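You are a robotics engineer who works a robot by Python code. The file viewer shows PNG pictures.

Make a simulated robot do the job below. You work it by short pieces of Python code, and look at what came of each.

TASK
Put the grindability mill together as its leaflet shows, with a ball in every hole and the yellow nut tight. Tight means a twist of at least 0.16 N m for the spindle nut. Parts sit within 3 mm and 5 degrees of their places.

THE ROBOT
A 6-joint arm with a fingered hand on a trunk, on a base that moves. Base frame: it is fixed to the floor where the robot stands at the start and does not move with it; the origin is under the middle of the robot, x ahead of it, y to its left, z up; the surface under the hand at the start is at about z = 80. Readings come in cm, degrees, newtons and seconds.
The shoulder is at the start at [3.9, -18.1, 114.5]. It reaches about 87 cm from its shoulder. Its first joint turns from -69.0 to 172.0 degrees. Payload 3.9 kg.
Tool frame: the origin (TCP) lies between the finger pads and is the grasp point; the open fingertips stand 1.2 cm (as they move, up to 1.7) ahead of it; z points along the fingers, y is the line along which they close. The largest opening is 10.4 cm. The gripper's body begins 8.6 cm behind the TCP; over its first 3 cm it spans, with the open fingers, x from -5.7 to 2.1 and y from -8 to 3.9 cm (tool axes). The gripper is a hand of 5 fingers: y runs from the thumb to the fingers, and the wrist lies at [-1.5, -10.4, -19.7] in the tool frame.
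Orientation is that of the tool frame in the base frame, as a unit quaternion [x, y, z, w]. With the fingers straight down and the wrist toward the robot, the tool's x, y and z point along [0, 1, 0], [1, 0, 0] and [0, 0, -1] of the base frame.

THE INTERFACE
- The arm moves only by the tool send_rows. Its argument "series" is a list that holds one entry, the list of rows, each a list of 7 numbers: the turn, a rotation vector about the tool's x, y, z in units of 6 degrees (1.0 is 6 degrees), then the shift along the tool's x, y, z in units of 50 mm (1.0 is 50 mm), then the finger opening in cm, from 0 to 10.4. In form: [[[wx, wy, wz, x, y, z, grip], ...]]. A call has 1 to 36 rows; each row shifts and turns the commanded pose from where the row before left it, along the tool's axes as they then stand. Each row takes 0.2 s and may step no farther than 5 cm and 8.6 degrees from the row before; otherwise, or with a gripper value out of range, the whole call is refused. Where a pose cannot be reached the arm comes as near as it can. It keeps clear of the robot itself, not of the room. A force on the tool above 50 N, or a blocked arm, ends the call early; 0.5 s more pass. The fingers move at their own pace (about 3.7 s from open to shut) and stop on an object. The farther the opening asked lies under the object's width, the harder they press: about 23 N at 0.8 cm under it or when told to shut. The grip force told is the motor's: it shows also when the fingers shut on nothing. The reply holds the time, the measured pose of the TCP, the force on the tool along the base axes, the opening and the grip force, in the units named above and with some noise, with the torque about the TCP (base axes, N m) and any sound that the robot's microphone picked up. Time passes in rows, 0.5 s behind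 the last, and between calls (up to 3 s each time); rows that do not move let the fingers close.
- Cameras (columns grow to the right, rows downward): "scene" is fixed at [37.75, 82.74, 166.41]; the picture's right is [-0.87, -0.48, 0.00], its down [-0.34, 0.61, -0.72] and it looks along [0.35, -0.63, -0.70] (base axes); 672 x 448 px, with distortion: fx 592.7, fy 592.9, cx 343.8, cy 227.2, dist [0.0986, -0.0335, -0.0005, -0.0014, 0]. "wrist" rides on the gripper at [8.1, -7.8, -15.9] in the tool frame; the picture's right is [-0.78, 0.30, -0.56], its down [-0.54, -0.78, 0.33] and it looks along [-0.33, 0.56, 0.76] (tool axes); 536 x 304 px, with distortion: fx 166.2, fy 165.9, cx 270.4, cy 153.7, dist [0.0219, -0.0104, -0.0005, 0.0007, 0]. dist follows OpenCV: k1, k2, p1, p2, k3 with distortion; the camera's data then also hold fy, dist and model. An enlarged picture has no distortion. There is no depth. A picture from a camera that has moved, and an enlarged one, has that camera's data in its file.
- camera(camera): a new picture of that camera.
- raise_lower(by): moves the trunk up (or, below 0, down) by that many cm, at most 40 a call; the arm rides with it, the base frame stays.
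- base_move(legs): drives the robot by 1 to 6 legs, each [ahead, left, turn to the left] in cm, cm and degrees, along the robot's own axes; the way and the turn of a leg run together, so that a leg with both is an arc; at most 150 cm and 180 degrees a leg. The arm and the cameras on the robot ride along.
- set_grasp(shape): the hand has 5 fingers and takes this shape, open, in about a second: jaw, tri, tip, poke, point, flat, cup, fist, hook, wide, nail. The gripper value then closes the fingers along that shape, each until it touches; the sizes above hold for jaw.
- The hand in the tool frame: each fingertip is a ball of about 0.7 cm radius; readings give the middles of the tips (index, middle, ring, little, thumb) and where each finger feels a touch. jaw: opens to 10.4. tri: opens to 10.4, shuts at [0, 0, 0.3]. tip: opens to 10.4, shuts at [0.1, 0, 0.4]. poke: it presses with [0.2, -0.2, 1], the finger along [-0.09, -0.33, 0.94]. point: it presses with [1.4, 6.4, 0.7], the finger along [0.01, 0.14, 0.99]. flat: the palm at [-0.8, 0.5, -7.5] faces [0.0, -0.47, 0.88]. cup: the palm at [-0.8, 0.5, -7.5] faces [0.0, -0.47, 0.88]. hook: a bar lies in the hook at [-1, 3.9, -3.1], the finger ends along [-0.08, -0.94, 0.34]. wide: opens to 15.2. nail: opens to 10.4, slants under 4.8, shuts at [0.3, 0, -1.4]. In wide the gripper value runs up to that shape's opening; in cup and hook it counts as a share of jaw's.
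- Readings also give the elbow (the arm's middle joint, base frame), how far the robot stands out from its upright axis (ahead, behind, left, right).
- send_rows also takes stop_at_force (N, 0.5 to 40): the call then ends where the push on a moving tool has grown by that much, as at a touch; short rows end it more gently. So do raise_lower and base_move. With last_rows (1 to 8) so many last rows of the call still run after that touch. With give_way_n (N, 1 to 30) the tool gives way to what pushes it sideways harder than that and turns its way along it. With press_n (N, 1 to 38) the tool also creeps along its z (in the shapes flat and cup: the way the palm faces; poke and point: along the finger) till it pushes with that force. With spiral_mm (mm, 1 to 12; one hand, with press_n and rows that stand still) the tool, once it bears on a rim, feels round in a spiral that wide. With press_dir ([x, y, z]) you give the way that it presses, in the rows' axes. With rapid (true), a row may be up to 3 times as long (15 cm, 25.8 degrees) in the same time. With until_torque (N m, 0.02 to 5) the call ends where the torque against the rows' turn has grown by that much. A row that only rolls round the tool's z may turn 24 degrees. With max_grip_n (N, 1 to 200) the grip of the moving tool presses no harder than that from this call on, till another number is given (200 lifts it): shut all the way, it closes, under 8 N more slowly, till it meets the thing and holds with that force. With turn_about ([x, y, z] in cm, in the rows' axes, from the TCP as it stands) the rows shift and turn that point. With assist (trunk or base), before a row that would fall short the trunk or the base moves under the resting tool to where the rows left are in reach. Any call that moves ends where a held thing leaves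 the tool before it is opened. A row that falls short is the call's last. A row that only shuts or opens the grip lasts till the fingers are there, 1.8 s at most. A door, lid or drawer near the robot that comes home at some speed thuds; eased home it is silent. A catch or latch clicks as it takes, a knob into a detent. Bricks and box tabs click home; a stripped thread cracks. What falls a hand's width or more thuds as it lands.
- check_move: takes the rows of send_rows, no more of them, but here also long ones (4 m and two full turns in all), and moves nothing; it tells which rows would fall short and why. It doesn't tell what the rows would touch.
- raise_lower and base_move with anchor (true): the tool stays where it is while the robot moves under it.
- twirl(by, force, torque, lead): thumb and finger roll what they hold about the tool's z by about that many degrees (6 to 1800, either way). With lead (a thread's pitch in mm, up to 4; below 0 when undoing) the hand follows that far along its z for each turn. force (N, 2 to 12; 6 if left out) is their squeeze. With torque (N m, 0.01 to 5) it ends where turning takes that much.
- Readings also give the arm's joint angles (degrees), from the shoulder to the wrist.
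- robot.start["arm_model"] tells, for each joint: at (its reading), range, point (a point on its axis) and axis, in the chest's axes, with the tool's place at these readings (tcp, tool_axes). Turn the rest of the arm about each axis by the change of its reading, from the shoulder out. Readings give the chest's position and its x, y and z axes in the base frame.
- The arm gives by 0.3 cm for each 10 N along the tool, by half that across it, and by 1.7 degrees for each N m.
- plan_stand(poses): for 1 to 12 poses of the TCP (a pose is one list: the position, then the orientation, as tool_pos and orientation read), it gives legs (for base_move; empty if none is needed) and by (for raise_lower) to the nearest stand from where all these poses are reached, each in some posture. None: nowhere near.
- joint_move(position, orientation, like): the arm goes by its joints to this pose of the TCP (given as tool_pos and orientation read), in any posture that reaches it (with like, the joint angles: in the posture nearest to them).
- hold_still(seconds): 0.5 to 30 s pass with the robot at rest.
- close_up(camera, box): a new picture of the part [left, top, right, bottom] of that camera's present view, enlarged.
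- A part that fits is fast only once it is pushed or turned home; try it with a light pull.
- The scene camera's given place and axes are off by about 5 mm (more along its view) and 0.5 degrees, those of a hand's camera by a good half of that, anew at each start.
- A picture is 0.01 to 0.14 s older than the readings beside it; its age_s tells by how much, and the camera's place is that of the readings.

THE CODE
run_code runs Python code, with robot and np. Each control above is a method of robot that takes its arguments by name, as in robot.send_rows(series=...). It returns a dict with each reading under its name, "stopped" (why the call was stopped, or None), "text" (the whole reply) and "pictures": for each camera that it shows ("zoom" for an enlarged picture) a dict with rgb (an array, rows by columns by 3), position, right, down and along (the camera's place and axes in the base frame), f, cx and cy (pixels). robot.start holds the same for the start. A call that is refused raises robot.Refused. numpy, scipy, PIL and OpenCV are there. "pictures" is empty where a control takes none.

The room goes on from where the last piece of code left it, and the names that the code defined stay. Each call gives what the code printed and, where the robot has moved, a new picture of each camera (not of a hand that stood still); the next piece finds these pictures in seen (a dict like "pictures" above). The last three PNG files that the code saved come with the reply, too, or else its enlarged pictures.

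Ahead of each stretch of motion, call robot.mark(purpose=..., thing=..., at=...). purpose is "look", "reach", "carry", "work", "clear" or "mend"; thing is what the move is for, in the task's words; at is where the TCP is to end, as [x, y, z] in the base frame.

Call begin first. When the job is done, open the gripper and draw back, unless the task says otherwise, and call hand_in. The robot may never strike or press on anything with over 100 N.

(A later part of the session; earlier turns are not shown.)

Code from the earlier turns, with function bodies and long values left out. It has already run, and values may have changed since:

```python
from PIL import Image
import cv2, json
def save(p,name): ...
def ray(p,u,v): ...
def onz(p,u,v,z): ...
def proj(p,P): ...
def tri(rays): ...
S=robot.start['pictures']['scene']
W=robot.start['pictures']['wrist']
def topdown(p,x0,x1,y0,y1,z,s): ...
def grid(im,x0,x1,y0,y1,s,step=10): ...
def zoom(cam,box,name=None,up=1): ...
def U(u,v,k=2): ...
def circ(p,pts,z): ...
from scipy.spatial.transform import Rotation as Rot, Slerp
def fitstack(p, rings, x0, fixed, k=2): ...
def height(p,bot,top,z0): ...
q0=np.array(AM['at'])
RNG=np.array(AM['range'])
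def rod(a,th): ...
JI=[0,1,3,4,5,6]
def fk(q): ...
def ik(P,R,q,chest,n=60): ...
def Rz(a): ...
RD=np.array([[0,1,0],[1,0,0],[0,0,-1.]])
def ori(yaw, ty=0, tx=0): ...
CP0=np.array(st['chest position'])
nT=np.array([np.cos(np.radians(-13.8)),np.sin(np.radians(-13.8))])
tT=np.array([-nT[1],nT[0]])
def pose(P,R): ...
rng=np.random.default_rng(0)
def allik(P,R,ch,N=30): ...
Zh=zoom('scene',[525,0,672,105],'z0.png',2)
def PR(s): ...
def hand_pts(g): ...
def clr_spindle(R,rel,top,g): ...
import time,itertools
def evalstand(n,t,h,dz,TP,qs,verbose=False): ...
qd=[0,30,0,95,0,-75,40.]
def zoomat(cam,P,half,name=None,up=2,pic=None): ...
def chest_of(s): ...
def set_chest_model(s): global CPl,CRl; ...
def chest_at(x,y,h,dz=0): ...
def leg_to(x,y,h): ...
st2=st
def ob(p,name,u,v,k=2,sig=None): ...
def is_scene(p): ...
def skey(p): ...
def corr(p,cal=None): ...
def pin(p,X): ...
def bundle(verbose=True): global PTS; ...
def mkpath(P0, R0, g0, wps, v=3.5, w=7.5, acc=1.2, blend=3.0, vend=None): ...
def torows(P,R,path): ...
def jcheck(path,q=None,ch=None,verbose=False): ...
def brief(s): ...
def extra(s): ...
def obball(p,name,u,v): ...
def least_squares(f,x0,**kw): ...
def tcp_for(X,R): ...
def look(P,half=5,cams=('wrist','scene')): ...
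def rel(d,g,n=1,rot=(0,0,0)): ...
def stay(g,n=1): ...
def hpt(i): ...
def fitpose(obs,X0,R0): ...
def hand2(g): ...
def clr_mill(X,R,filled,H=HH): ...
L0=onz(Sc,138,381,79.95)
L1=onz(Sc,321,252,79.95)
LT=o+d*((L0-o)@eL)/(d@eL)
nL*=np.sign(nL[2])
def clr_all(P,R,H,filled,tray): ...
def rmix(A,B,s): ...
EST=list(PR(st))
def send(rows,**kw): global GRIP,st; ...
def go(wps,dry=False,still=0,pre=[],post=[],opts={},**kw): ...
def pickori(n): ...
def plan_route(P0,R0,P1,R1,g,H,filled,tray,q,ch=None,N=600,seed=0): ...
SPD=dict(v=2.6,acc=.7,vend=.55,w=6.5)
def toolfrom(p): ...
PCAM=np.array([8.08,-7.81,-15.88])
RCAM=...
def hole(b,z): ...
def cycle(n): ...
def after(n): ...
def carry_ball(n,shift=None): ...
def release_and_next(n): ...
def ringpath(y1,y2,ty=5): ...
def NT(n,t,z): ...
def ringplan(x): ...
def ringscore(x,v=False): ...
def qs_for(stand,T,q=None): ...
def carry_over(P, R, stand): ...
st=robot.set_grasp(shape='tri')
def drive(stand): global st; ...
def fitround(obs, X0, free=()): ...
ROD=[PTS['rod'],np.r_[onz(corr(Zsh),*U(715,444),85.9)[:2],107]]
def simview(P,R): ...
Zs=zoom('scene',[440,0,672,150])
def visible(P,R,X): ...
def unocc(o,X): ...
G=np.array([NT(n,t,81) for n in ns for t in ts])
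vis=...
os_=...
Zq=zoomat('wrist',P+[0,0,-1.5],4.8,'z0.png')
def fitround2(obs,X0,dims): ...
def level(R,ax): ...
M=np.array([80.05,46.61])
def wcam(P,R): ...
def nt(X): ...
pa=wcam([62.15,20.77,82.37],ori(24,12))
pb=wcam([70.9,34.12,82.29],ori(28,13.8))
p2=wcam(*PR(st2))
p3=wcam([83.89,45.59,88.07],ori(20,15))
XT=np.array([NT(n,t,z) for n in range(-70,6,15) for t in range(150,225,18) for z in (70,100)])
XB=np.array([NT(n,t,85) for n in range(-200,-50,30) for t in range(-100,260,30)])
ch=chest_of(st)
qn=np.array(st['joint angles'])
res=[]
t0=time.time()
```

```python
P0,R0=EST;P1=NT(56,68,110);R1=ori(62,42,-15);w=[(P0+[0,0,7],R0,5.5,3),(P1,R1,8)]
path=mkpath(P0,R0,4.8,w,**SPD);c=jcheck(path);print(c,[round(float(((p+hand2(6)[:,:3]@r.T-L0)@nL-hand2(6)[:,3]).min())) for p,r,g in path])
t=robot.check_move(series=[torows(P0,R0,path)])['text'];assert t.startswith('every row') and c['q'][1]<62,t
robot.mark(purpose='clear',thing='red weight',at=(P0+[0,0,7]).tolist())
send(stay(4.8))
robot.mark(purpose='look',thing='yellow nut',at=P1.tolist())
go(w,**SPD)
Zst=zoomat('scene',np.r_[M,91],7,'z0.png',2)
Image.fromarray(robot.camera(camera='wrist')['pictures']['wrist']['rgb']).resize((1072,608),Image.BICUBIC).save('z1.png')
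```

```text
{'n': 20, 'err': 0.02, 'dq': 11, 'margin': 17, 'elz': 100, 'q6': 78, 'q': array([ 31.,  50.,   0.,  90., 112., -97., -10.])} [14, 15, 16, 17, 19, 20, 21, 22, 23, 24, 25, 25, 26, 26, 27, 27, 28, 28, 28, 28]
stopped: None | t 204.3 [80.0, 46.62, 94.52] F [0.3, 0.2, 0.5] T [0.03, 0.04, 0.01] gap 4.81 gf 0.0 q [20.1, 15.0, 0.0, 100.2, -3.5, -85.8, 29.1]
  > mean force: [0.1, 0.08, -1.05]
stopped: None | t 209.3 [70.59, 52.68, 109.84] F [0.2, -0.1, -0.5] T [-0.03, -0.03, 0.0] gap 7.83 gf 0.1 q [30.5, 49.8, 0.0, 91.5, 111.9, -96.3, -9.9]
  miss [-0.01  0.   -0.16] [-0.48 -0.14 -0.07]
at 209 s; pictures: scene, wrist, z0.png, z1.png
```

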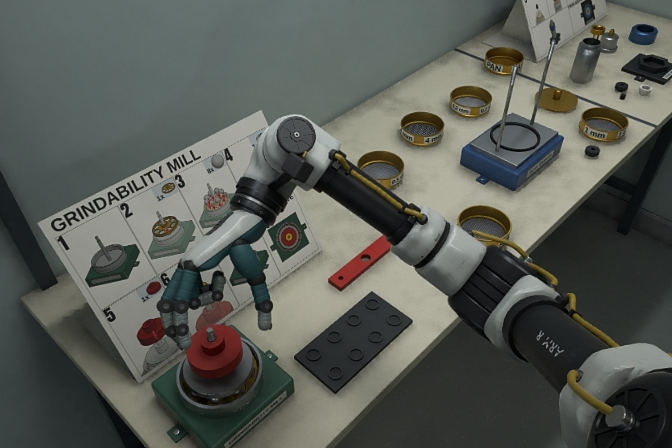

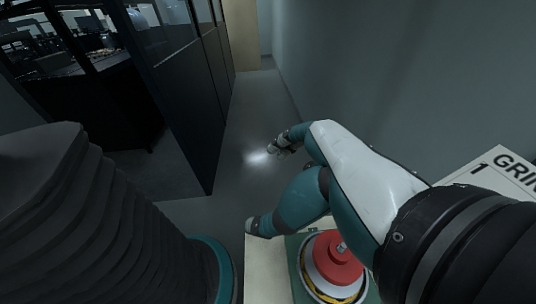

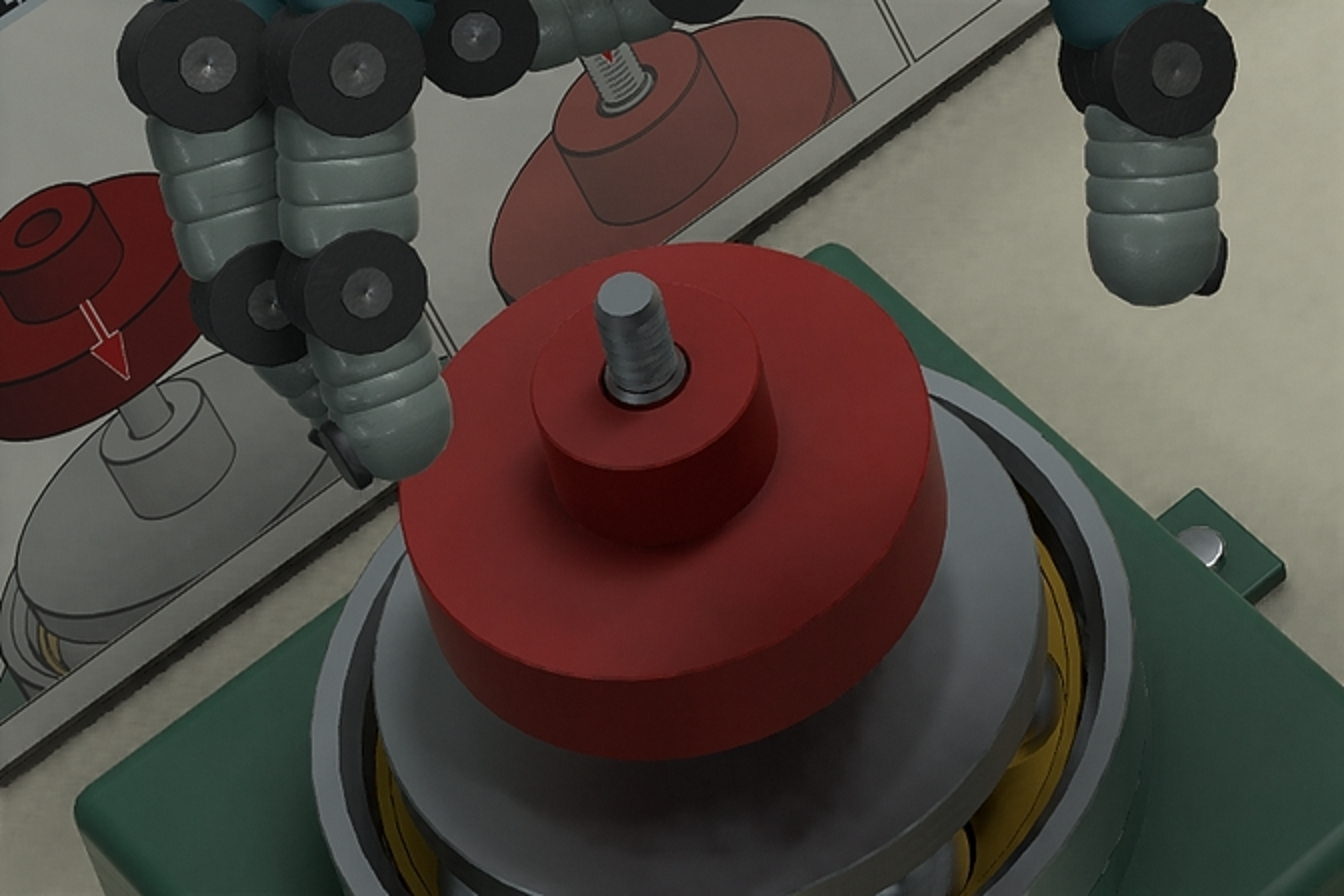

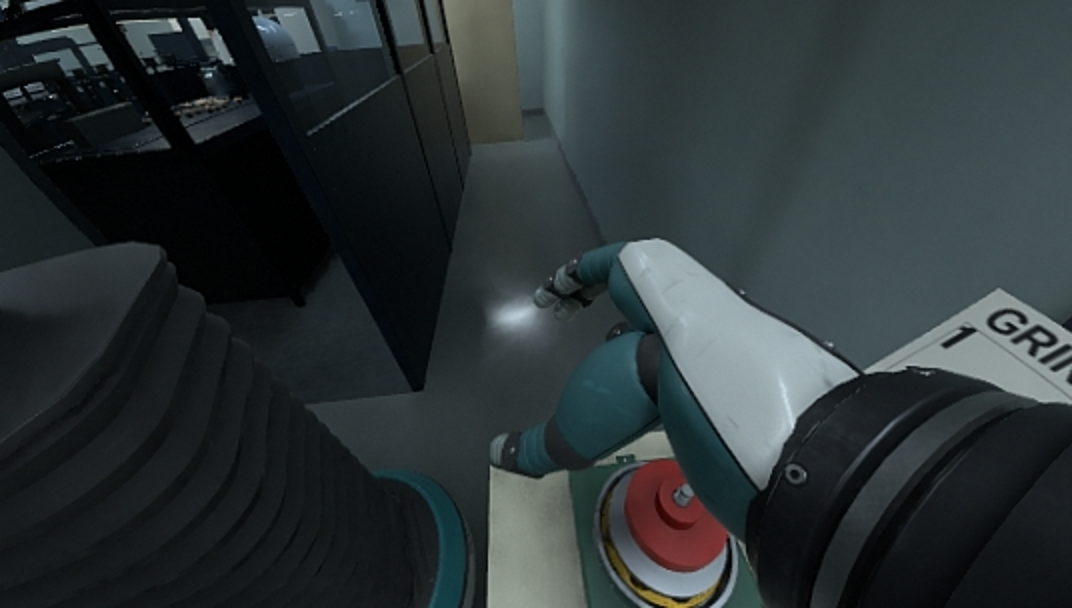

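```python
zoom('wrist',[0,0,200,130],'z0.png',2)
GN=G[:,:2]@nT;GT=G[:,:2]@tT;H1=G[(~vis)&(GT>30)&(GN>86)][::9]
set_chest_model(st);res=[];t0=time.time();x0,y0,h0=st['robot x, y, heading']
while time.time()-t0<12:
    h=rng.uniform(8,45);y,ty,tx=rng.uniform(-45,15),rng.uniform(-20,20),rng.uniform(-35,0);P=NT(rng.uniform(76,98),rng.uniform(82,104),rng.uniform(88,102));R=ori(y,ty,tx)
    v=(visible(P,R,H1)&unocc(P+R@PCAM,H1)).mean()
    if v<.55: continue
    q,e=ik(P,R,qd,chest_at(x0,y0,h),25)
    if e>.1 or q[1]>62 or q[1]<3 or q[5]<-108 or q[5]>-25 or q[3]<38: continue
    res.append(np.r_[v,h,y,ty,tx,nt(P),q[JI]])
print(len(res))
for r in sorted(res,key=lambda r:-(r[0]-r[1]/300))[:8]: print(np.round(r,2))
```

```text
45
[  0.69  36.3  -40.44 -17.6  -31.9   76.73  94.09  94.88  41.4    5.98  43.53 -66.13 -77.81  72.74]
[  0.67  28.26 -43.71 -11.61 -33.72  78.4   86.64  93.8   38.98   4.64  44.95 -68.65 -71.52  78.54]
[  0.69  37.45 -42.02 -18.9  -34.9   79.05  87.14  93.27  33.63  13.62  49.83 -62.51 -75.48  72.45]
[  0.69  40.83 -44.31 -13.88 -22.58  83.85  89.22 100.31  48.83  20.43  42.66 -46.22 -81.07  65.9 ]
[  0.64  39.36 -36.17 -18.42 -22.81  77.55  91.4   98.46  38.11  13.83  60.47 -49.06 -84.63  56.13]
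[  0.61  33.59  -6.36 -13.58 -30.65  80.58 100.72  94.64  37.76   6.9   51.21 -54.63 -44.78  54.2 ]
[  0.6   34.96 -17.33 -13.69 -33.22  86.09  97.02 100.67  46.64  12.41  43.43 -56.33 -50.99  58.98]
[  0.61  36.45 -19.25 -13.92 -34.53  85.59  98.09 100.5   46.41  12.52  42.38 -59.58 -52.82  62.75]
at 209 s; pictures: z0.png
```

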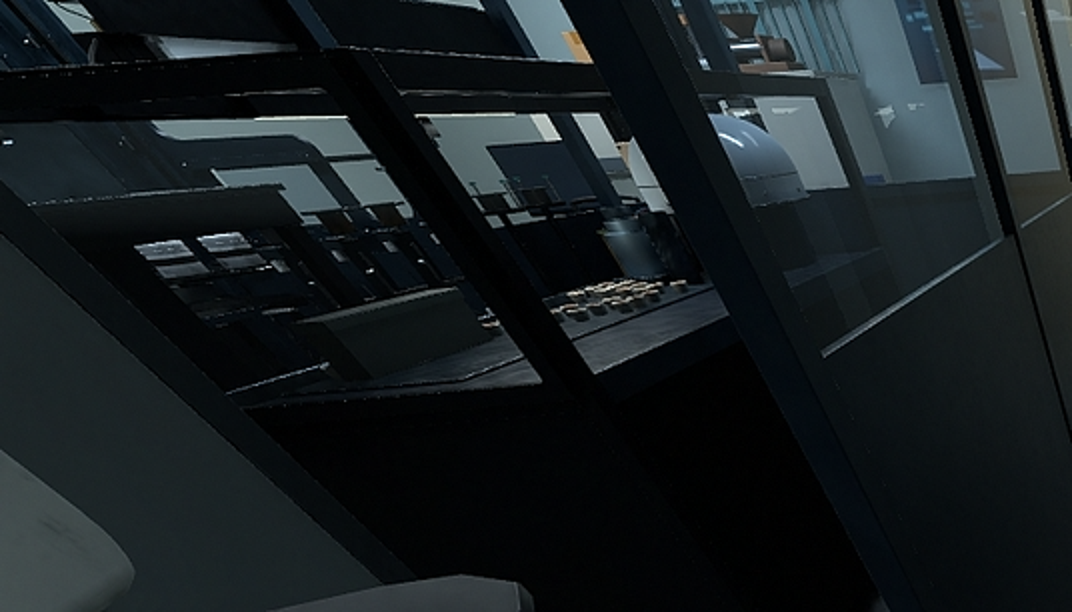

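```python
H1=G[(~vis)&(GT>30)&(GN>96)][::5];res=[];t0=time.time()
while time.time()-t0<12:
    ts_=rng.uniform(25,55);y,ty,tx=rng.uniform(-30,30),rng.uniform(-10,40),rng.uniform(-30,0);P=NT(rng.uniform(80,96),rng.uniform(0,22),rng.uniform(89,112));R=ori(y,ty,tx)
    v=(visible(P,R,H1)&unocc(P+R@PCAM,H1)).mean()
    if v<.8: continue
    q,e=ik(P,R,qd,chest_at(*NT(14,ts_,0)[:2],8),25)
    if e>.1 or q[1]>62 or q[1]<3 or q[5]<-108 or q[5]>-25 or q[3]<38: continue
    res.append(np.r_[v,ts_,y,ty,tx,nt(P),q[JI]])
print(len(res))
for r in sorted(res,key=lambda r:-(r[0]+r[7]/300))[:8]: print(np.round(r,2))
```

```text
42
[  0.96  30.12 -13.2   32.3   -9.11  91.69   3.75  94.18  43.7   38.57  44.88  61.4  -50.37  -2.57]
[  0.95  25.08   3.67  38.8  -21.89  91.55   5.52  96.38  41.23  37.54  49.19  79.08 -48.83 -14.98]
[  0.96  31.45   3.67  24.38 -22.62  90.07   1.25  92.63  40.83  43.98  39.42  84.7  -47.98 -35.92]
[  0.94  30.22  -2.91  25.96 -17.21  88.48   1.41  91.02  30.79  43.14  53.88  74.31 -44.3  -15.45]
[  0.92  25.8    3.47  17.75 -25.12  90.73   1.65  93.11  30.41  38.59  60.87  65.85 -38.99 -17.21]
[  0.9   25.08  -7.12  35.46 -19.53  94.69   7.94  96.96  43.05  30.79  52.17  55.74 -42.19   3.01]
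[  0.92  29.81  -6.07  27.02 -10.44  87.52   2.25  90.78  31.38  41.91  55.9   67.31 -49.72  -7.12]
[  0.9   27.4   24.34  38.67 -29.29  83.29   1.28  96.34  34.68  49.51  43.89 108.98 -66.28 -40.51]
at 209 s; pictures: none, as the robot has not moved
```

```python
res=[];t0=time.time()
while time.time()-t0<15:
    h=rng.uniform(8,35);ts_=rng.uniform(79,100);y,ty,tx=rng.uniform(-45,25),rng.uniform(-20,20),rng.uniform(-35,0);P=NT(rng.uniform(76,96),rng.uniform(82,104),rng.uniform(92,108));R=ori(y,ty,tx)
    v=(visible(P,R,H1)&unocc(P+R@PCAM,H1)).mean()
    if v<.85: continue
    q,e=ik(P,R,qd,chest_at(*NT(13,ts_,0)[:2],h),25)
    if e>.1 or q[1]>62 or q[1]<5 or q[5]<-108 or q[5]>-25 or q[3]<38: continue
    res.append(np.r_[v,ts_,h,y,ty,tx,nt(P),q[JI]])
print(len(res))
for r in sorted(res,key=lambda r:-(r[0]-r[1]/500-r[2]/500))[:8]: print(np.round(r,2))
```

```text
337
[  1.    79.81  30.67 -44.06 -17.76 -13.19  88.8   86.04 103.25  55.07  11.53  45.01 -44.74 -88.79  53.88]
[  1.    99.34  11.64 -22.59  -4.78 -32.66  95.69  95.57  99.14  45.55   6.47  45.35 -49.7  -37.09  54.79]
[  1.    84.35  30.54 -42.7  -19.98 -11.31  86.69  90.78 107.02  55.63  10.56  52.2  -44.92 -95.87  46.25]
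[  1.    98.83  14.29 -11.57  -4.12 -12.71  94.92 101.4  101.5   58.37   6.04  41.63 -19.86 -54.66  25.01]
[  0.99  84.3   25.21 -37.14 -19.86 -15.4   89.    85.89 104.3   50.68   9.65  54.68 -44.88 -83.9   42.37]
[  0.98  93.46  14.57 -44.16 -14.55 -12.89  89.45  82.63 104.56  52.55  10.    54.16 -39.16 -81.58  42.39]
[  0.99  94.32  16.25 -41.72 -19.26 -11.95  87.66  87.34 102.92  50.93   6.98  54.13 -43.21 -83.84  41.1 ]
[  1.    83.86  33.29 -14.22 -17.45 -18.93  95.26  95.12 107.39  53.28  17.09  53.48 -32.38 -67.67  29.82]
at 209 s; pictures: none, as the robot has not moved
```

```python
SL=(13,92,18);P1=NT(88,87,103);R1=ori(-30,-12,-14)
print((visible(P1,R1,H1)&unocc(P1+R1@PCAM,H1)).mean(),qs_for(SL,[(P1,R1)]))
Pc_,Rc_=carry_over(P1,R1,SL);path=mkpath(*EST,8,[(Pc_,Rc_,8)],**SPD);c=jcheck(path);print(c)
t=robot.check_move(series=[torows(*EST,path)])['text'];assert t.startswith('every row') and c['err']<.2,t
robot.mark(purpose='look',thing='yellow nut',at=P1.tolist())
drive(SL);go([(P1,R1,8)],**dict(SPD,w=8))
Zbk=zoomat('wrist',NT(98,55,80),14,'z0.png')
```

```text
0.5657894736842105 [[43, 10, 70, -32, -79, 34, 0.0]]
{'n': 21, 'err': 0.01, 'dq': 12, 'margin': 19, 'elz': 105, 'q6': 79, 'q': array([ 43.,  10.,   0.,  70., -32., -79.,  34.])}
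stopped: None | t 211.3 [85.35, 72.13, 109.79] F [0.2, -0.5, -0.4] T [0.0, -0.01, -0.02] gap 7.83 gf 0.1 q [30.6, 49.6, 0.0, 91.5, 111.7, -96.3, -9.8]
[34.86, 86.44, 18.1]
stopped: None | t 215.3 [106.17, 63.36, 103.02] F [0.3, 1.1, 0.3] T [0.0, -0.03, -0.02] gap 7.83 gf 0.0 q [42.4, 10.4, 0.0, 71.5, -32.0, -79.4, 33.7]
  miss [-0.04 -0.14  0.02] [ 0.05 -0.12  0.09]
at 215 s; pictures: scene, wrist, z0.png
```

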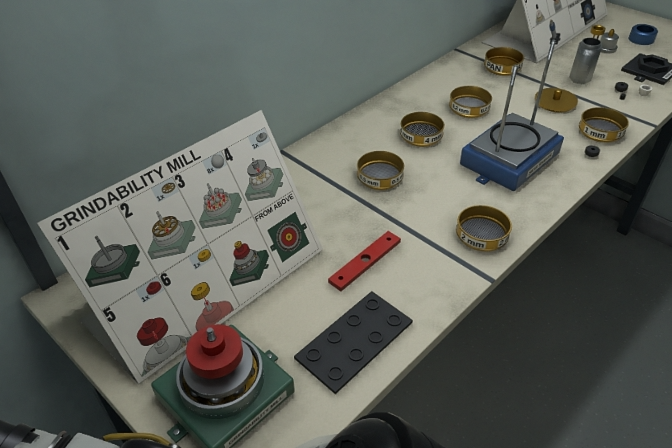

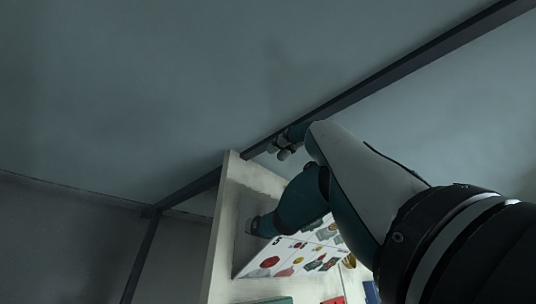

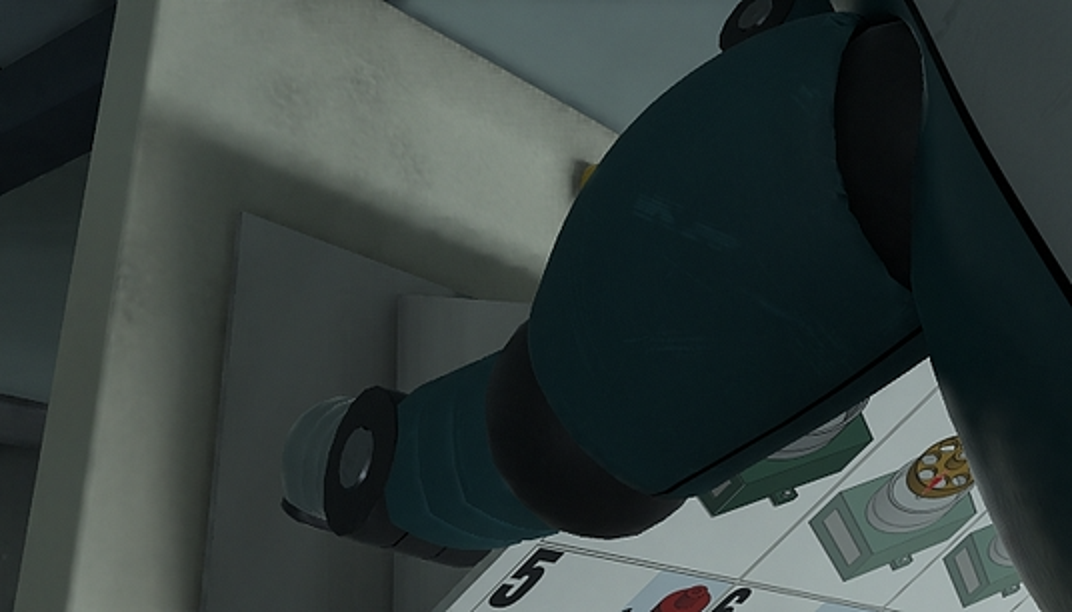

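```python
Zk=corr(Zbk)
for n,q in dict(nut=(584,180),wall1=(390,0),wall2=(617,131),plate=(243,212),plate2=(470,298),strut=(399,295),strut2=(393,600),left1=(155,0),left2=(80,600)).items(): print(n,nt(onz(Zk,*U(*q),79.9)))
XN=onz(Zk,*U(590,180),80.3)
Zn1=zoomat('wrist',XN,7,'z0.png')
def gam(p,name,g=.6,up=2): Image.fromarray(np.clip((p['rgb']/255.)**g*255,0,255).astype(np.uint8)).resize((p['rgb'].shape[1]*up,p['rgb'].shape[0]*up),Image.BICUBIC).save(name)
gam(Zn1,'z0.png');Zk2=zoom('wrist',[200,130,400,304]);gam(Zk2,'z1.png')
Sc=corr(S);Zl1=zoom('scene',[15,95,345,395],'z2.png',2)
print(nt(L0),nt(L1),nt(LT),nt(Zbk['position']))
```

```text
nut [105.68  49.66  79.9 ]
wall1 [110.17  64.3   79.9 ]
wall2 [109.69  46.    79.9 ]
plate [97.63 72.02 79.9 ]
plate2 [97.34 59.14 79.9 ]
strut [96.45 63.63 79.9 ]
strut2 [85.45 63.89 79.9 ]
left1 [104.58  77.01  79.9 ]
left2 [84.64 76.85 79.9 ]
[78.99 72.46 79.95] [77.35 31.23 79.95] [ 94.88  71.83 104.99] [ 79.94 100.56 114.63]
at 215 s; pictures: z0.png, z1.png, z2.png
```

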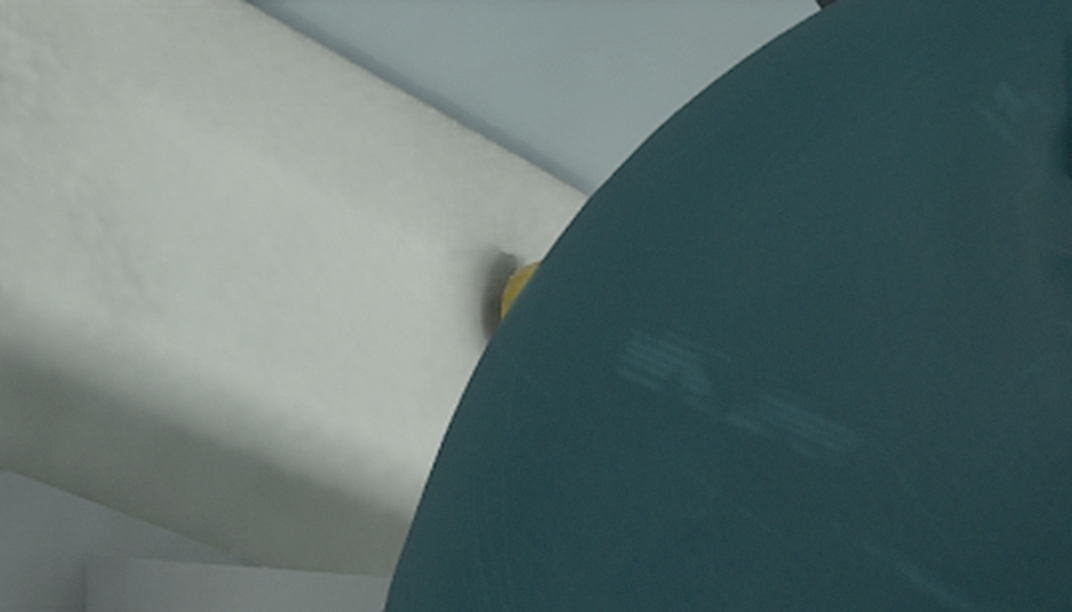

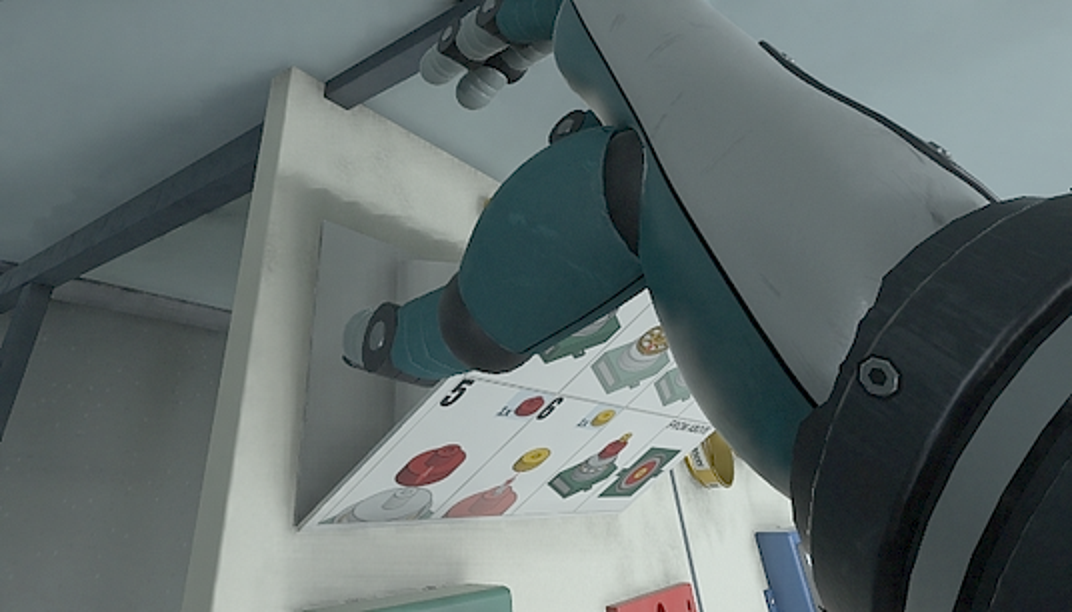

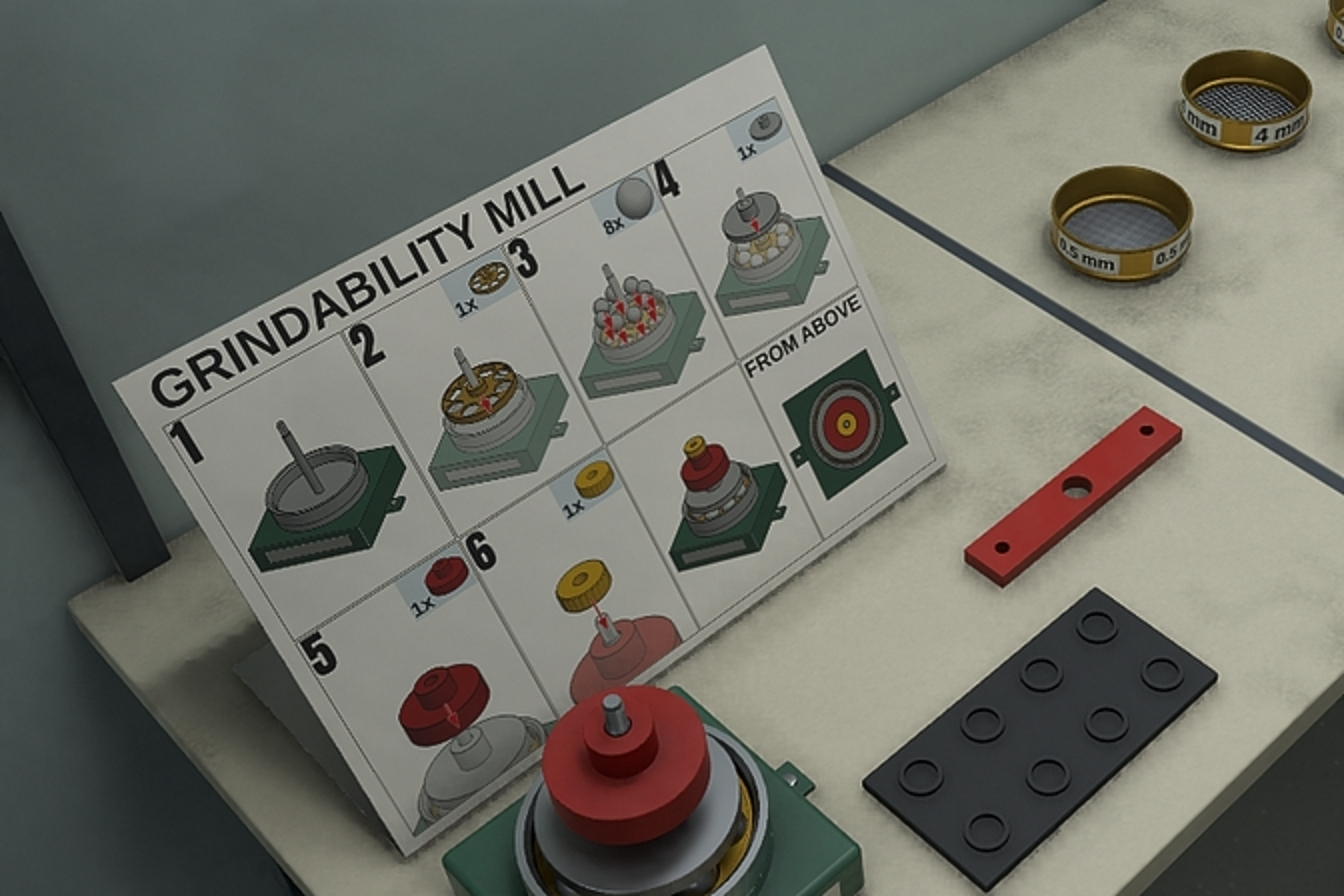

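```python
pc=corr(Zl1);cq=[(403,857),(946,465),(765,44),(112,381)]
def lc(v):
    a=np.radians(v[2]);e=np.array([np.sin(a),-np.cos(a),0]);f=np.array([np.cos(a),np.sin(a),0]);b=np.array([v[0],v[1],80.0]);u=f*v[4]+[0,0,v[5]]
    return np.array([b,b+e*v[3],b+e*v[3]+u,b+u])
s=least_squares(lambda v:(proj(pc,lc(v))-[U(*q) for q in cq]).ravel(),[94,51.5,-15,42,16,25]);LC=lc(s.x);print(s.x,np.abs(s.fun).max());print([nt(c) for c in LC])
print('wall',[nt(onz(pc,*U(*q),79.9)) for q in ((68,603),(828,164),(1105,0))],'post',[nt(onz(pc,*U(*q),79.9)) for q in ((130,582),(171,559))],'plate',nt(onz(pc,*U(233,668),80)))
# strut rear edge in the plane t=63.7
o,d=ray(Zk,*U(530,302));k=(63.7-o[:2]@tT)/(d[:2]@tT);print('strut edge',nt(o+k*d))
print('nut',[nt(onz(corr(Zn1),*U(*q),z)) for q,z in (((502,318),79.9),((502,297),79.9),((518,268),79.9),((540,262),80.8))])
def armpts(P,R,q):
    p,r,ps,axs=fk(np.array(q,float));T=R@r.T;return (ps-p)@T.T+P,axs@T.T
for P,R,q in ((*PR(st2),st2['joint angles']),(np.array([70.59,52.68,109.84]),ori(62,42,-15),[30.5,49.8,0,91.5,111.9,-96.3,-9.9]),(np.array([77.32,37.62,113.44]),toolfrom(Zq)[1],[29.2,45.5,0,115.2,27.5,-103.7,39.2])):
    ps,axs=armpts(P,R,q);Wc=ps[5];a=(ps[4]-Wc)/np.linalg.norm(ps[4]-Wc)
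    print('scale',592/((Wc-Sc['position'])@Sc['along']),proj(Sc,[Wc,Wc+5.5*a,Wc+10*a,Wc-4*a,Wc-4*axs[5],Wc+4*axs[5],Wc+8*axs[5],ps[3],ps[2]]).round().tolist(),np.linalg.norm(np.cross(ps[4]-ps[3],axs[3])))
```

```text
[ 93.68  51.93 -15.23  41.96  14.74  26.53] 0.25395833272170876
[array([78.59, 72.77, 80.  ]), array([77.54, 30.82, 80.  ]), array([ 92.28,  30.46, 106.53]), array([ 93.32,  72.41, 106.53])]
wall [array([109.88,  76.69,  79.9 ]), array([108.54,  12.71,  79.9 ]), array([108.28, -21.75,  79.9 ])] post [array([108.62,  73.2 ,  79.9 ]), array([108.5 ,  70.47,  79.9 ])] plate [97.47 72.35 80.  ]
strut edge [94.59 63.7  86.63]
nut [array([105.09,  49.93,  79.9 ]), array([105.62,  49.86,  79.9 ]), array([106.57,  49.1 ,  79.9 ]), array([106.32,  49.51,  80.8 ])]
scale 11.93343008212654 [[286.0, 115.0], [324.0, 79.0], [360.0, 44.0], [262.0, 137.0], [313.0, 89.0], [262.0, 137.0], [241.0, 157.0], [637.0, -31.0], [859.0, -110.0]] 6.172732014400963
scale 8.032726626999604 [[262.0, 195.0], [282.0, 158.0], [298.0, 128.0], [246.0, 223.0], [276.0, 168.0], [246.0, 223.0], [230.0, 252.0], [430.0, 245.0], [501.0, 296.0]] 6.1726966036695385
scale 9.117810296297732 [[290.0, 144.0], [309.0, 127.0], [327.0, 110.0], [278.0, 156.0], [303.0, 132.0], [278.0, 156.0], [267.0, 166.0], [425.0, 270.0], [491.0, 316.0]] 6.17325013158697
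at 215 s; pictures: none, as the robot has not moved
```

```python
for P,R,q in ((*PR(st2),st2['joint angles']),(np.array([70.59,52.68,109.84]),ori(62,42,-15),[30.5,49.8,0,91.5,111.9,-96.3,-9.9]),(np.array([77.32,37.62,113.44]),toolfrom(Zq)[1],[29.2,45.5,0,115.2,27.5,-103.7,39.2])):
    ps,axs=armpts(P,R,q);Wc=ps[4];a=axs[4];off=(ps[3]-Wc)@a;a=a*np.sign(off)
    print('scale',592/((Wc-Sc['position'])@Sc['along']),off,proj(Sc,[Wc,Wc+6.17*a,Wc+11*a,Wc-4*a,Wc-4*axs[5],Wc+5*axs[5],Wc+8*axs[5],ps[3],ps[2]]).round().tolist())
def arm_spheres(P,R,q):
    ps,axs=armpts(P,R,q);Wc=ps[4];a=-axs[4];F=Wc+6.17*a;f=axs[3];S_=[]
    for s in (-1.2,1): S_.append([*(Wc+s*a),4.7])
    for s in (4,6.5): S_.append([*(Wc+s*axs[5]),3.7])
    for s in (5.8,7.6): S_.append([*(Wc+s*a),4.3])
    S_.append([*(F-4*f),4.0])
    for s in np.arange(7,19,3): S_.append([*(F-s*f),3.4])
    for s in (21,25): S_.append([*(F-s*f),4.6])
    S_.append([*ps[2],6.5])
    for s in (.25,.5,.75): S_.append([*(ps[2]+(ps[1]-ps[2])*s),6])
    return np.array(S_)
def overlay(p,Sp,name,up=2):
    im=np.array(Image.fromarray(p['rgb']).resize((p['rgb'].shape[1]*up,p['rgb'].shape[0]*up),Image.BICUBIC));pc=corr(p)
    for s in Sp:
        u=(proj(pc,s[:3])[0]+.5)*up;r=s[3]*pc['f']*up/((s[:3]-pc['position'])@pc['along']);cv2.circle(im,(int(u[0]),int(u[1])),int(r),(255,60,60),1)
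    Image.fromarray(im).save(name)
def hand3(g):
    H=hand2(g);H=H[H[:,3]<2.5];cam=PCAM-1.2*RCAM[:,2]
    return np.r_[H,[[*cam,2.3]],[[*(cam+(np.array([1,-7.6,-16])-cam)*s),1.1] for s in (.4,.7)]]
def world(P,R,H): return np.c_[P+H[:,:3]@R.T,H[:,3]]
P,R=PR(robot.start);overlay(Zh,np.r_[world(P,R,hand3(10.2)),arm_spheres(P,R,q0)],'z0.png')
P,R=np.array([79.91,46.55,90.64]),ori(-20.2,4,-.6);Zx=Zs
P,R=toolfrom(Zq);overlay(os_[0][0],np.r_[world(P,R,hand3(2.6)),arm_spheres(P,R,[29.2,45.5,0,115.2,27.5,-103.7,39.2])],'z1.png')
```

```text
scale 12.965228175315024 -6.1703910946349225 [[324.0, 79.0], [364.0, 149.0], [396.0, 203.0], [297.0, 33.0], [356.0, 48.0], [289.0, 112.0], [271.0, 129.0], [637.0, -31.0], [859.0, -110.0]]
scale 7.888108617794006 -6.169843213056776 [[282.0, 158.0], [290.0, 144.0], [298.0, 132.0], [277.0, 165.0], [296.0, 131.0], [263.0, 192.0], [252.0, 212.0], [430.0, 245.0], [501.0, 296.0]]
scale 9.852515696092128 -6.1702764092277755 [[309.0, 127.0], [287.0, 179.0], [269.0, 222.0], [322.0, 95.0], [324.0, 112.0], [291.0, 143.0], [282.0, 152.0], [425.0, 270.0], [491.0, 316.0]]
at 215 s; pictures: z0.png, z1.png
```

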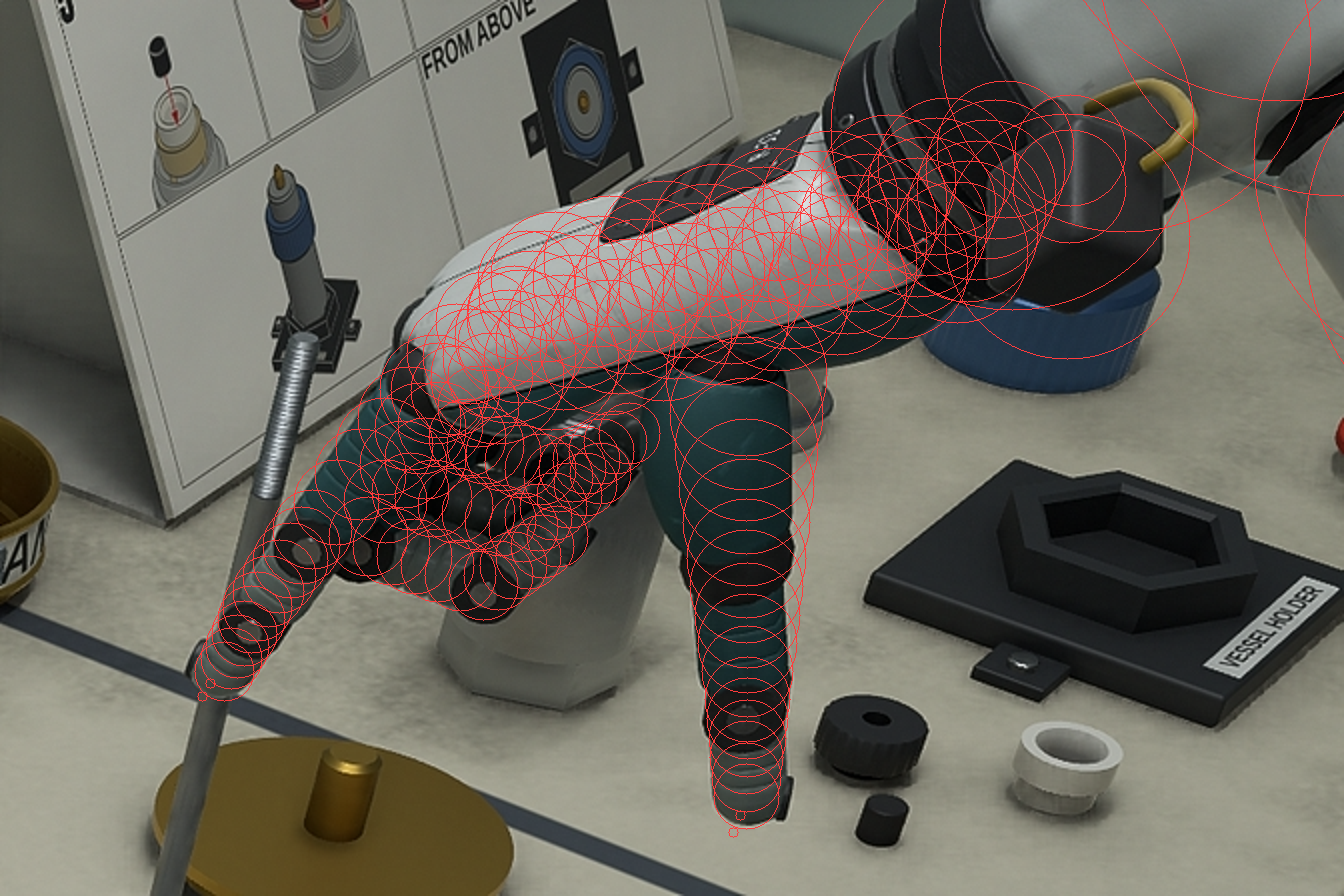

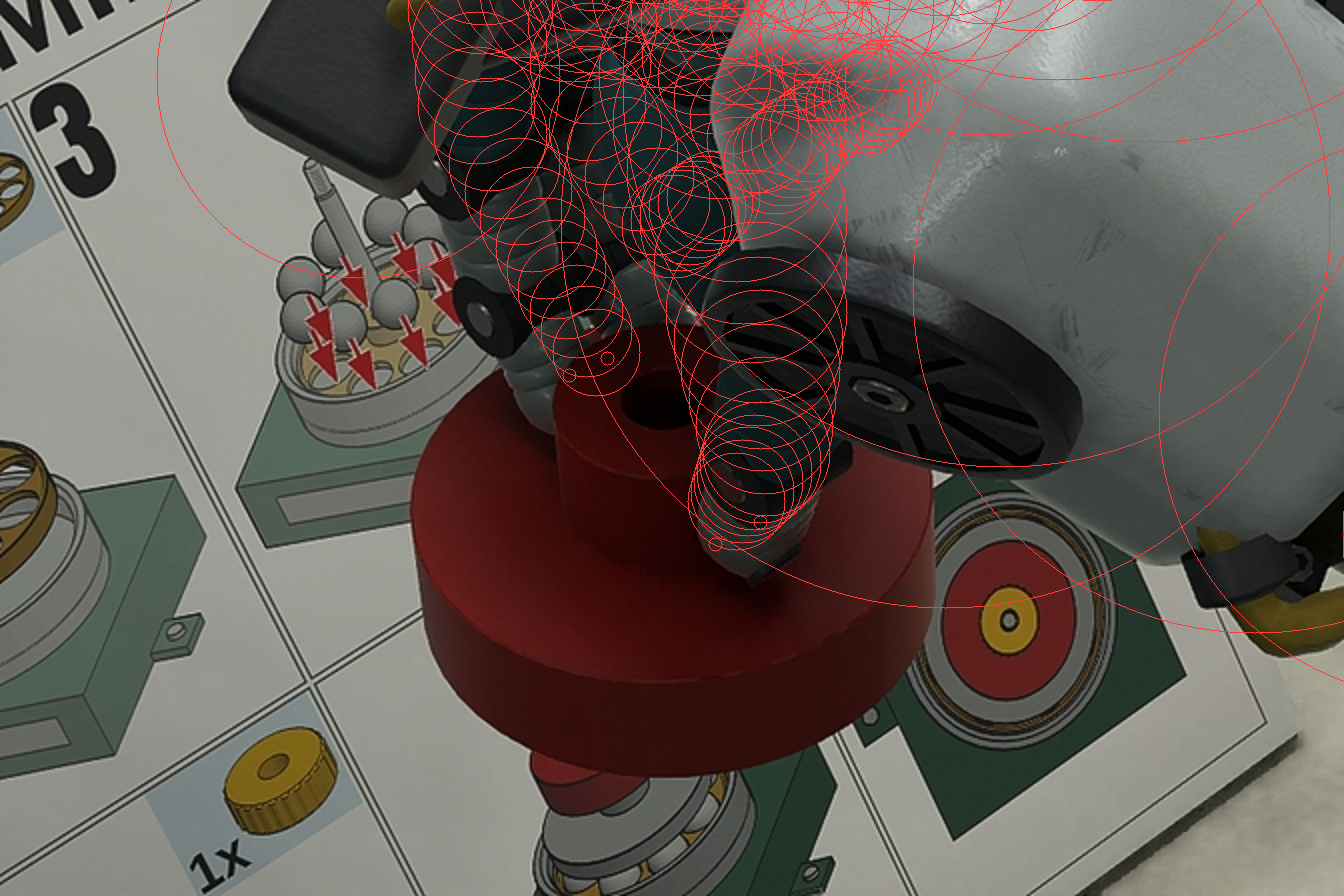

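```python
def arm_spheres(P,R,q):
    ps,axs=armpts(P,R,q);Wc=ps[4];a=-axs[4];F=Wc+6.17*a;f=axs[3];S_=[]
    for s in (-1.0,1): S_.append([*(Wc+s*a),4.6])
    for s in (4,6.5): S_.append([*(Wc+s*axs[5]),3.6])
    for s in (5.3,6.6): S_.append([*(Wc+s*a),3.9])
    S_.append([*(F-4*f),4.0])
    for s in np.arange(7,19,3): S_.append([*(F-s*f),3.5])
    for s in (21,25): S_.append([*(F-s*f),4.6])
    S_.append([*ps[2],6.5])
    for s in (.25,.5,.75): S_.append([*(ps[2]+(ps[1]-ps[2])*s),6])
    return np.array(S_)
def hand3(g):
    H=hand2(g);H=H[H[:,3]<2.5];cam=PCAM-1.2*RCAM[:,2]
    back=[[x,2.0-7*s,-9.2-4.6*s,1.2] for x in np.linspace(-4.4,.8,5) for s in np.linspace(0,1,6)]
    return np.r_[H,back,[[*cam,1.9]],[[*(cam+(np.array([1,-7.6,-16])-cam)*s),1.0] for s in (.4,.7)]]
aL=np.radians(-15.23);fL=np.array([np.cos(aL),np.sin(aL)]);gL=np.array([np.sin(aL),-np.cos(aL)])
def segd(p,a,b):
    a=np.array(a);d=np.array(b)-a;s=np.clip((p-a)@d/(d@d),0,1);return np.linalg.norm(p-a-s[:,None]*d,axis=1)
WALL=(NT(109.6,48.5,0)-LC[0])[:2]@fL;POST=NT(109.7,71.8,0)[:2]
def clear(Sp):
    X=Sp[:,:3];r=Sp[:,3];u=(X[:,:2]-LC[0,:2])@fL;v=(X[:,:2]-LC[0,:2])@gL;p=np.c_[u,X[:,2]-80]
    leaf=np.hypot(segd(p,(.2,0),(14.95,26.4)),np.maximum(0,np.maximum(-v,v-42)))-.3-r
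    ds=segd(p,(18.1,0),(12.3,22));ins=(u<18.1-p[:,1]*5.8/22)&(u>p[:,1]*.56)
    strut=np.hypot(np.where(ins,0,ds),np.maximum(0,np.maximum(9-v,v-33)))-r-np.where(ins&(v>9)&(v<33),ds,0)
    wall=WALL-u-r;post=np.linalg.norm(X[:,:2]-POST,axis=1)-2-r
    rods=np.min([np.hypot(np.linalg.norm(X[:,:2]-c[:2],axis=1),np.maximum(0,X[:,2]-107))-.5-r for c in ROD],0)
    mill=np.hypot(np.maximum(0,np.linalg.norm(X[:,:2]-M,axis=1)-4),np.maximum(0,X[:,2]-96.8))-r
    return np.array([wall.min(),leaf.min(),strut.min(),post.min(),rods.min(),mill.min()])
XN=NT(105.7,48.5,80.85);HN=hand3(4.2);PC=np.array([0,0,.35])
out=[]
for y in range(-130,150,8):
  for ty in range(-45,46,5):
    for tx in (-16,-8,0,8):
        R=Rz(y)@RD@Rot.from_euler('x',tx,degrees=True).as_matrix()@Rot.from_euler('y',ty,degrees=True).as_matrix();P=XN-R@PC
        Wc=P+R@[-1.47,-10.44,-19.74];Sp=np.r_[world(P,R,HN),[[*Wc,4.8],[*(Wc+R@[0,3.6,4.8]),3.6]]];c=clear(Sp);out.append(np.r_[c.min(),y,ty,tx,c[:3],nt(Wc)])
out=np.array(out)
for tx in (-16,-8,0,8):
    o=out[out[:,3]==tx]
    for r in o[np.argsort(-o[:,0])[:5]]: print(np.round(r,1))
o=out[out[:,1]<-20];print(np.round(o[np.argsort(-o[:,0])[:3]],1))
```

```text
[  2.3  86.  -35.  -16.    2.3   5.5   2.4  98.1  32.2  94.6]
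[  2.2  94.  -40.  -16.    2.2   6.7   3.9  98.9  31.1  93.7]
[  2.2  94.  -45.  -16.    2.2   6.    3.   97.5  30.9  92.6]
[  2.2  86.  -40.  -16.    2.6   4.6   2.2  96.6  32.2  93.7]
[  2.1  94.  -35.  -16.    2.1   7.5   4.3 100.4  31.3  94.6]
[  2.2  94.  -35.   -8.    2.2   6.    3.3  99.8  33.2  96.5]
[  2.2  94.  -40.   -8.    2.2   5.2   3.4  98.3  32.9  95.6]
[  2.2  94.  -45.   -8.    2.2   4.6   2.7  97.   32.6  94.5]
[  1.9  94.  -30.   -8.    1.9   6.6   3.3 101.3  33.6  97.4]
[  1.9 102.  -35.   -8.    1.9   7.9   4.5 102.   32.5  96.5]
[  2.2  94.  -35.    0.    2.2   4.6   2.2  99.1  35.4  98.1]
[  2.2  94.  -40.    0.    2.2   3.8   2.3  97.7  35.   97.2]
[  2.   94.  -30.    0.    2.2   5.4   2.  100.5  35.9  99. ]
[  1.9  94.  -45.    0.    2.2   3.2   1.9  96.4  34.5  96.1]
[  1.9 102.  -30.    0.    1.9   7.    4.  102.3  35.3  99. ]
[  1.9 102.  -30.    8.    1.9   5.3   2.5 101.2  37.6 100.3]
[  1.9 102.  -35.    8.    1.9   4.6   2.8  99.9  36.9  99.4]
[  1.9 102.  -25.    8.    1.9   6.2   2.6 102.6  38.4 100.9]
[  1.9 102.  -40.    8.    1.9   4.    2.9  98.6  36.1  98.5]
[  1.8 102.  -45.    8.    1.8   3.5   2.3  97.4  35.4  97.4]
[[   1.  -122.    30.     8.     1.5    2.3    1.    97.5   59.7   98.8]
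 [   0.9 -130.    35.     0.     1.1    4.6    0.9   98.9   63.5   96.5]
 [   0.8 -122.    35.   -16.     0.9    5.6    0.8   98.1   66.1   93. ]]
at 215 s; pictures: none, as the robot has not moved
```

```python
def ori2(y,ty,tx): return Rz(y)@RD@rod(np.array([1.,0,0]),np.radians(tx))@rod(np.array([0,1.,0]),np.radians(ty))
CP14=CP0-[.0,-.14,0]
def chest2(n,t,h,dz):
    s=-dz/14;cp=CPl+(np.array([0.1,-.3,114.84])-CPl)*s;cR=rod(np.array([0,1.,0]),np.radians(.7+5.7*s));return NT(n,t,0)+Rz(h)@cp,Rz(h)@cR
print(CPl)
HNs=HN[::2].copy();HNs=np.r_[HNs,HN[-3:]]
def score(x,q,v=False):
    n,t,h,dz,y,ty,tx=x;R=ori2(y,ty,tx);P=XN-R@PC;q,e=ik(P,R,q,chest2(n,t,h,dz),25)
    A=arm_spheres(P,R,q);c=clear(np.r_[world(P,R,HNs),A]);tb=(A[:,2]-A[:,3]).min()-84
    m=min(np.minimum(q-RNG[:,0],RNG[:,1]-q)[JI].min()-8,q[1]-2,abs(q[1]-88)-18,q[3]-36,abs(q[5])-18)
    if v: print(np.round(x,1),np.round(q),c,round(tb,1),round(m,1),round(e,2),nt(A[-4,:3]))
    return min(c.min(),tb,c[4]-3)+min(0,m)*.3-e-abs(tx)*.02
def opt(lo,hi,T,pen=lambda x:0):
    lo=np.array(lo,float);hi=np.array(hi,float);t0=time.time();C=[]
    while time.time()-t0<T*.4:
        x=rng.uniform(lo,hi);q=np.array([30,rng.uniform(0,60),0,55,rng.uniform(-120,120),-50,rng.uniform(-120,120)]);R=ori2(*x[4:]);q,e=ik(XN-R@PC,R,q,chest2(*x[:4]),25)
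        if e<.5: C.append([score(x,q)-pen(x),x,q])
    C=sorted(C,key=lambda c:-c[0])[:4]
    while time.time()-t0<T:
        for c in C:
            x=np.clip(c[1]+rng.normal(size=7)*[1.5,2,4,2,3,3,3]*(rng.random(7)<.5)*rng.choice([.3,1]),lo,hi);s=score(x,c[2])-pen(x)
            if s>c[0]: R=ori2(*x[4:]);c[:]=s,x,ik(XN-R@PC,R,c[2],chest2(*x[:4]))[0]
    for c in C: score(c[1],c[2],True)
    return C
CL=opt([35,107,-110,-20,-160,10,-12],[77,135,10,5,-100,45,12],22)
CR=opt([18,-25,60,-20,75,-45,-14],[30,30,90,0,110,-15,8],22,lambda x:(x[0]-18)*.05)
```

```text
[ -2.41  -0.71 129.1 ]
[  76.   125.6  -24.2   -6.3 -150.    45.     2.7] [ 11.  40.   0.  64. -14. -63. 146.] [ 0.98  1.41  0.96  1.03 68.95 12.96] 1.3 18.2 0.0 [77.8  84.95 97.93]
[  70.7  130.1  -34.2  -16.  -124.4   31.1    3.5] [ 48.  36.   0.  51.   1. -60.  85.] [ 1.09  1.13  1.09  3.68 67.92 15.69] 3.6 15.2 0.0 [80.36 86.65 94.15]
[  66.4  126.3  -10.2   -3.3 -152.4   42.5    7.2] [ 19.  44.   0.  39.  -8. -55. 151.] [ 1.14  1.14  1.13  1.21 68.84 15.48] 3.0 3.0 0.0 [ 80.6   85.62 103.91]
[  77.   118.9  -58.1   -9.6 -123.9   29.9    6.5] [ 43.   3.   0.  60. -16. -62.  79.] [ 1.12  1.3   1.11  4.24 67.76 15.88] 4.3 1.5 0.0 [81.41 86.2  95.14]
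[ 23.   18.5  69.3 -14.2  89.9 -36.7  -8.1] [  1.  69.   0.  37. -38.  37.  56.] [ 2.38  2.56  2.41 18.39 25.78 31.37] 2.9 0.8 0.0 [ 72.23  18.32 102.08]
[ 20.8  21.4  61.8 -19.6  92.  -41.6  -3. ] [ 20.  69.   0.  38. -64.  43.  63.] [ 2.26  2.3   2.27 18.35 26.25 30.61] 3.5 1.2 0.0 [70.62 19.06 97.64]
[ 25.7   7.2  77.5 -15.7  89.1 -36.  -10.2] [  1.  70.   0.  37. -38.  30.  64.] [ 2.43  4.69  2.49 18.4  21.04 31.58] 2.6 0.0 0.0 [ 74.74  14.29 101.3 ]
[ 21.2  21.   60.  -20.   90.8 -39.2  -5.6] [ 28.  66.   0.  37. -71.  47.  67.] [ 2.32  2.68  2.34 18.39 26.45 30.97] 3.5 0.6 0.0 [70.88 19.23 96.62]
at 215 s; pictures: none, as the robot has not moved
```

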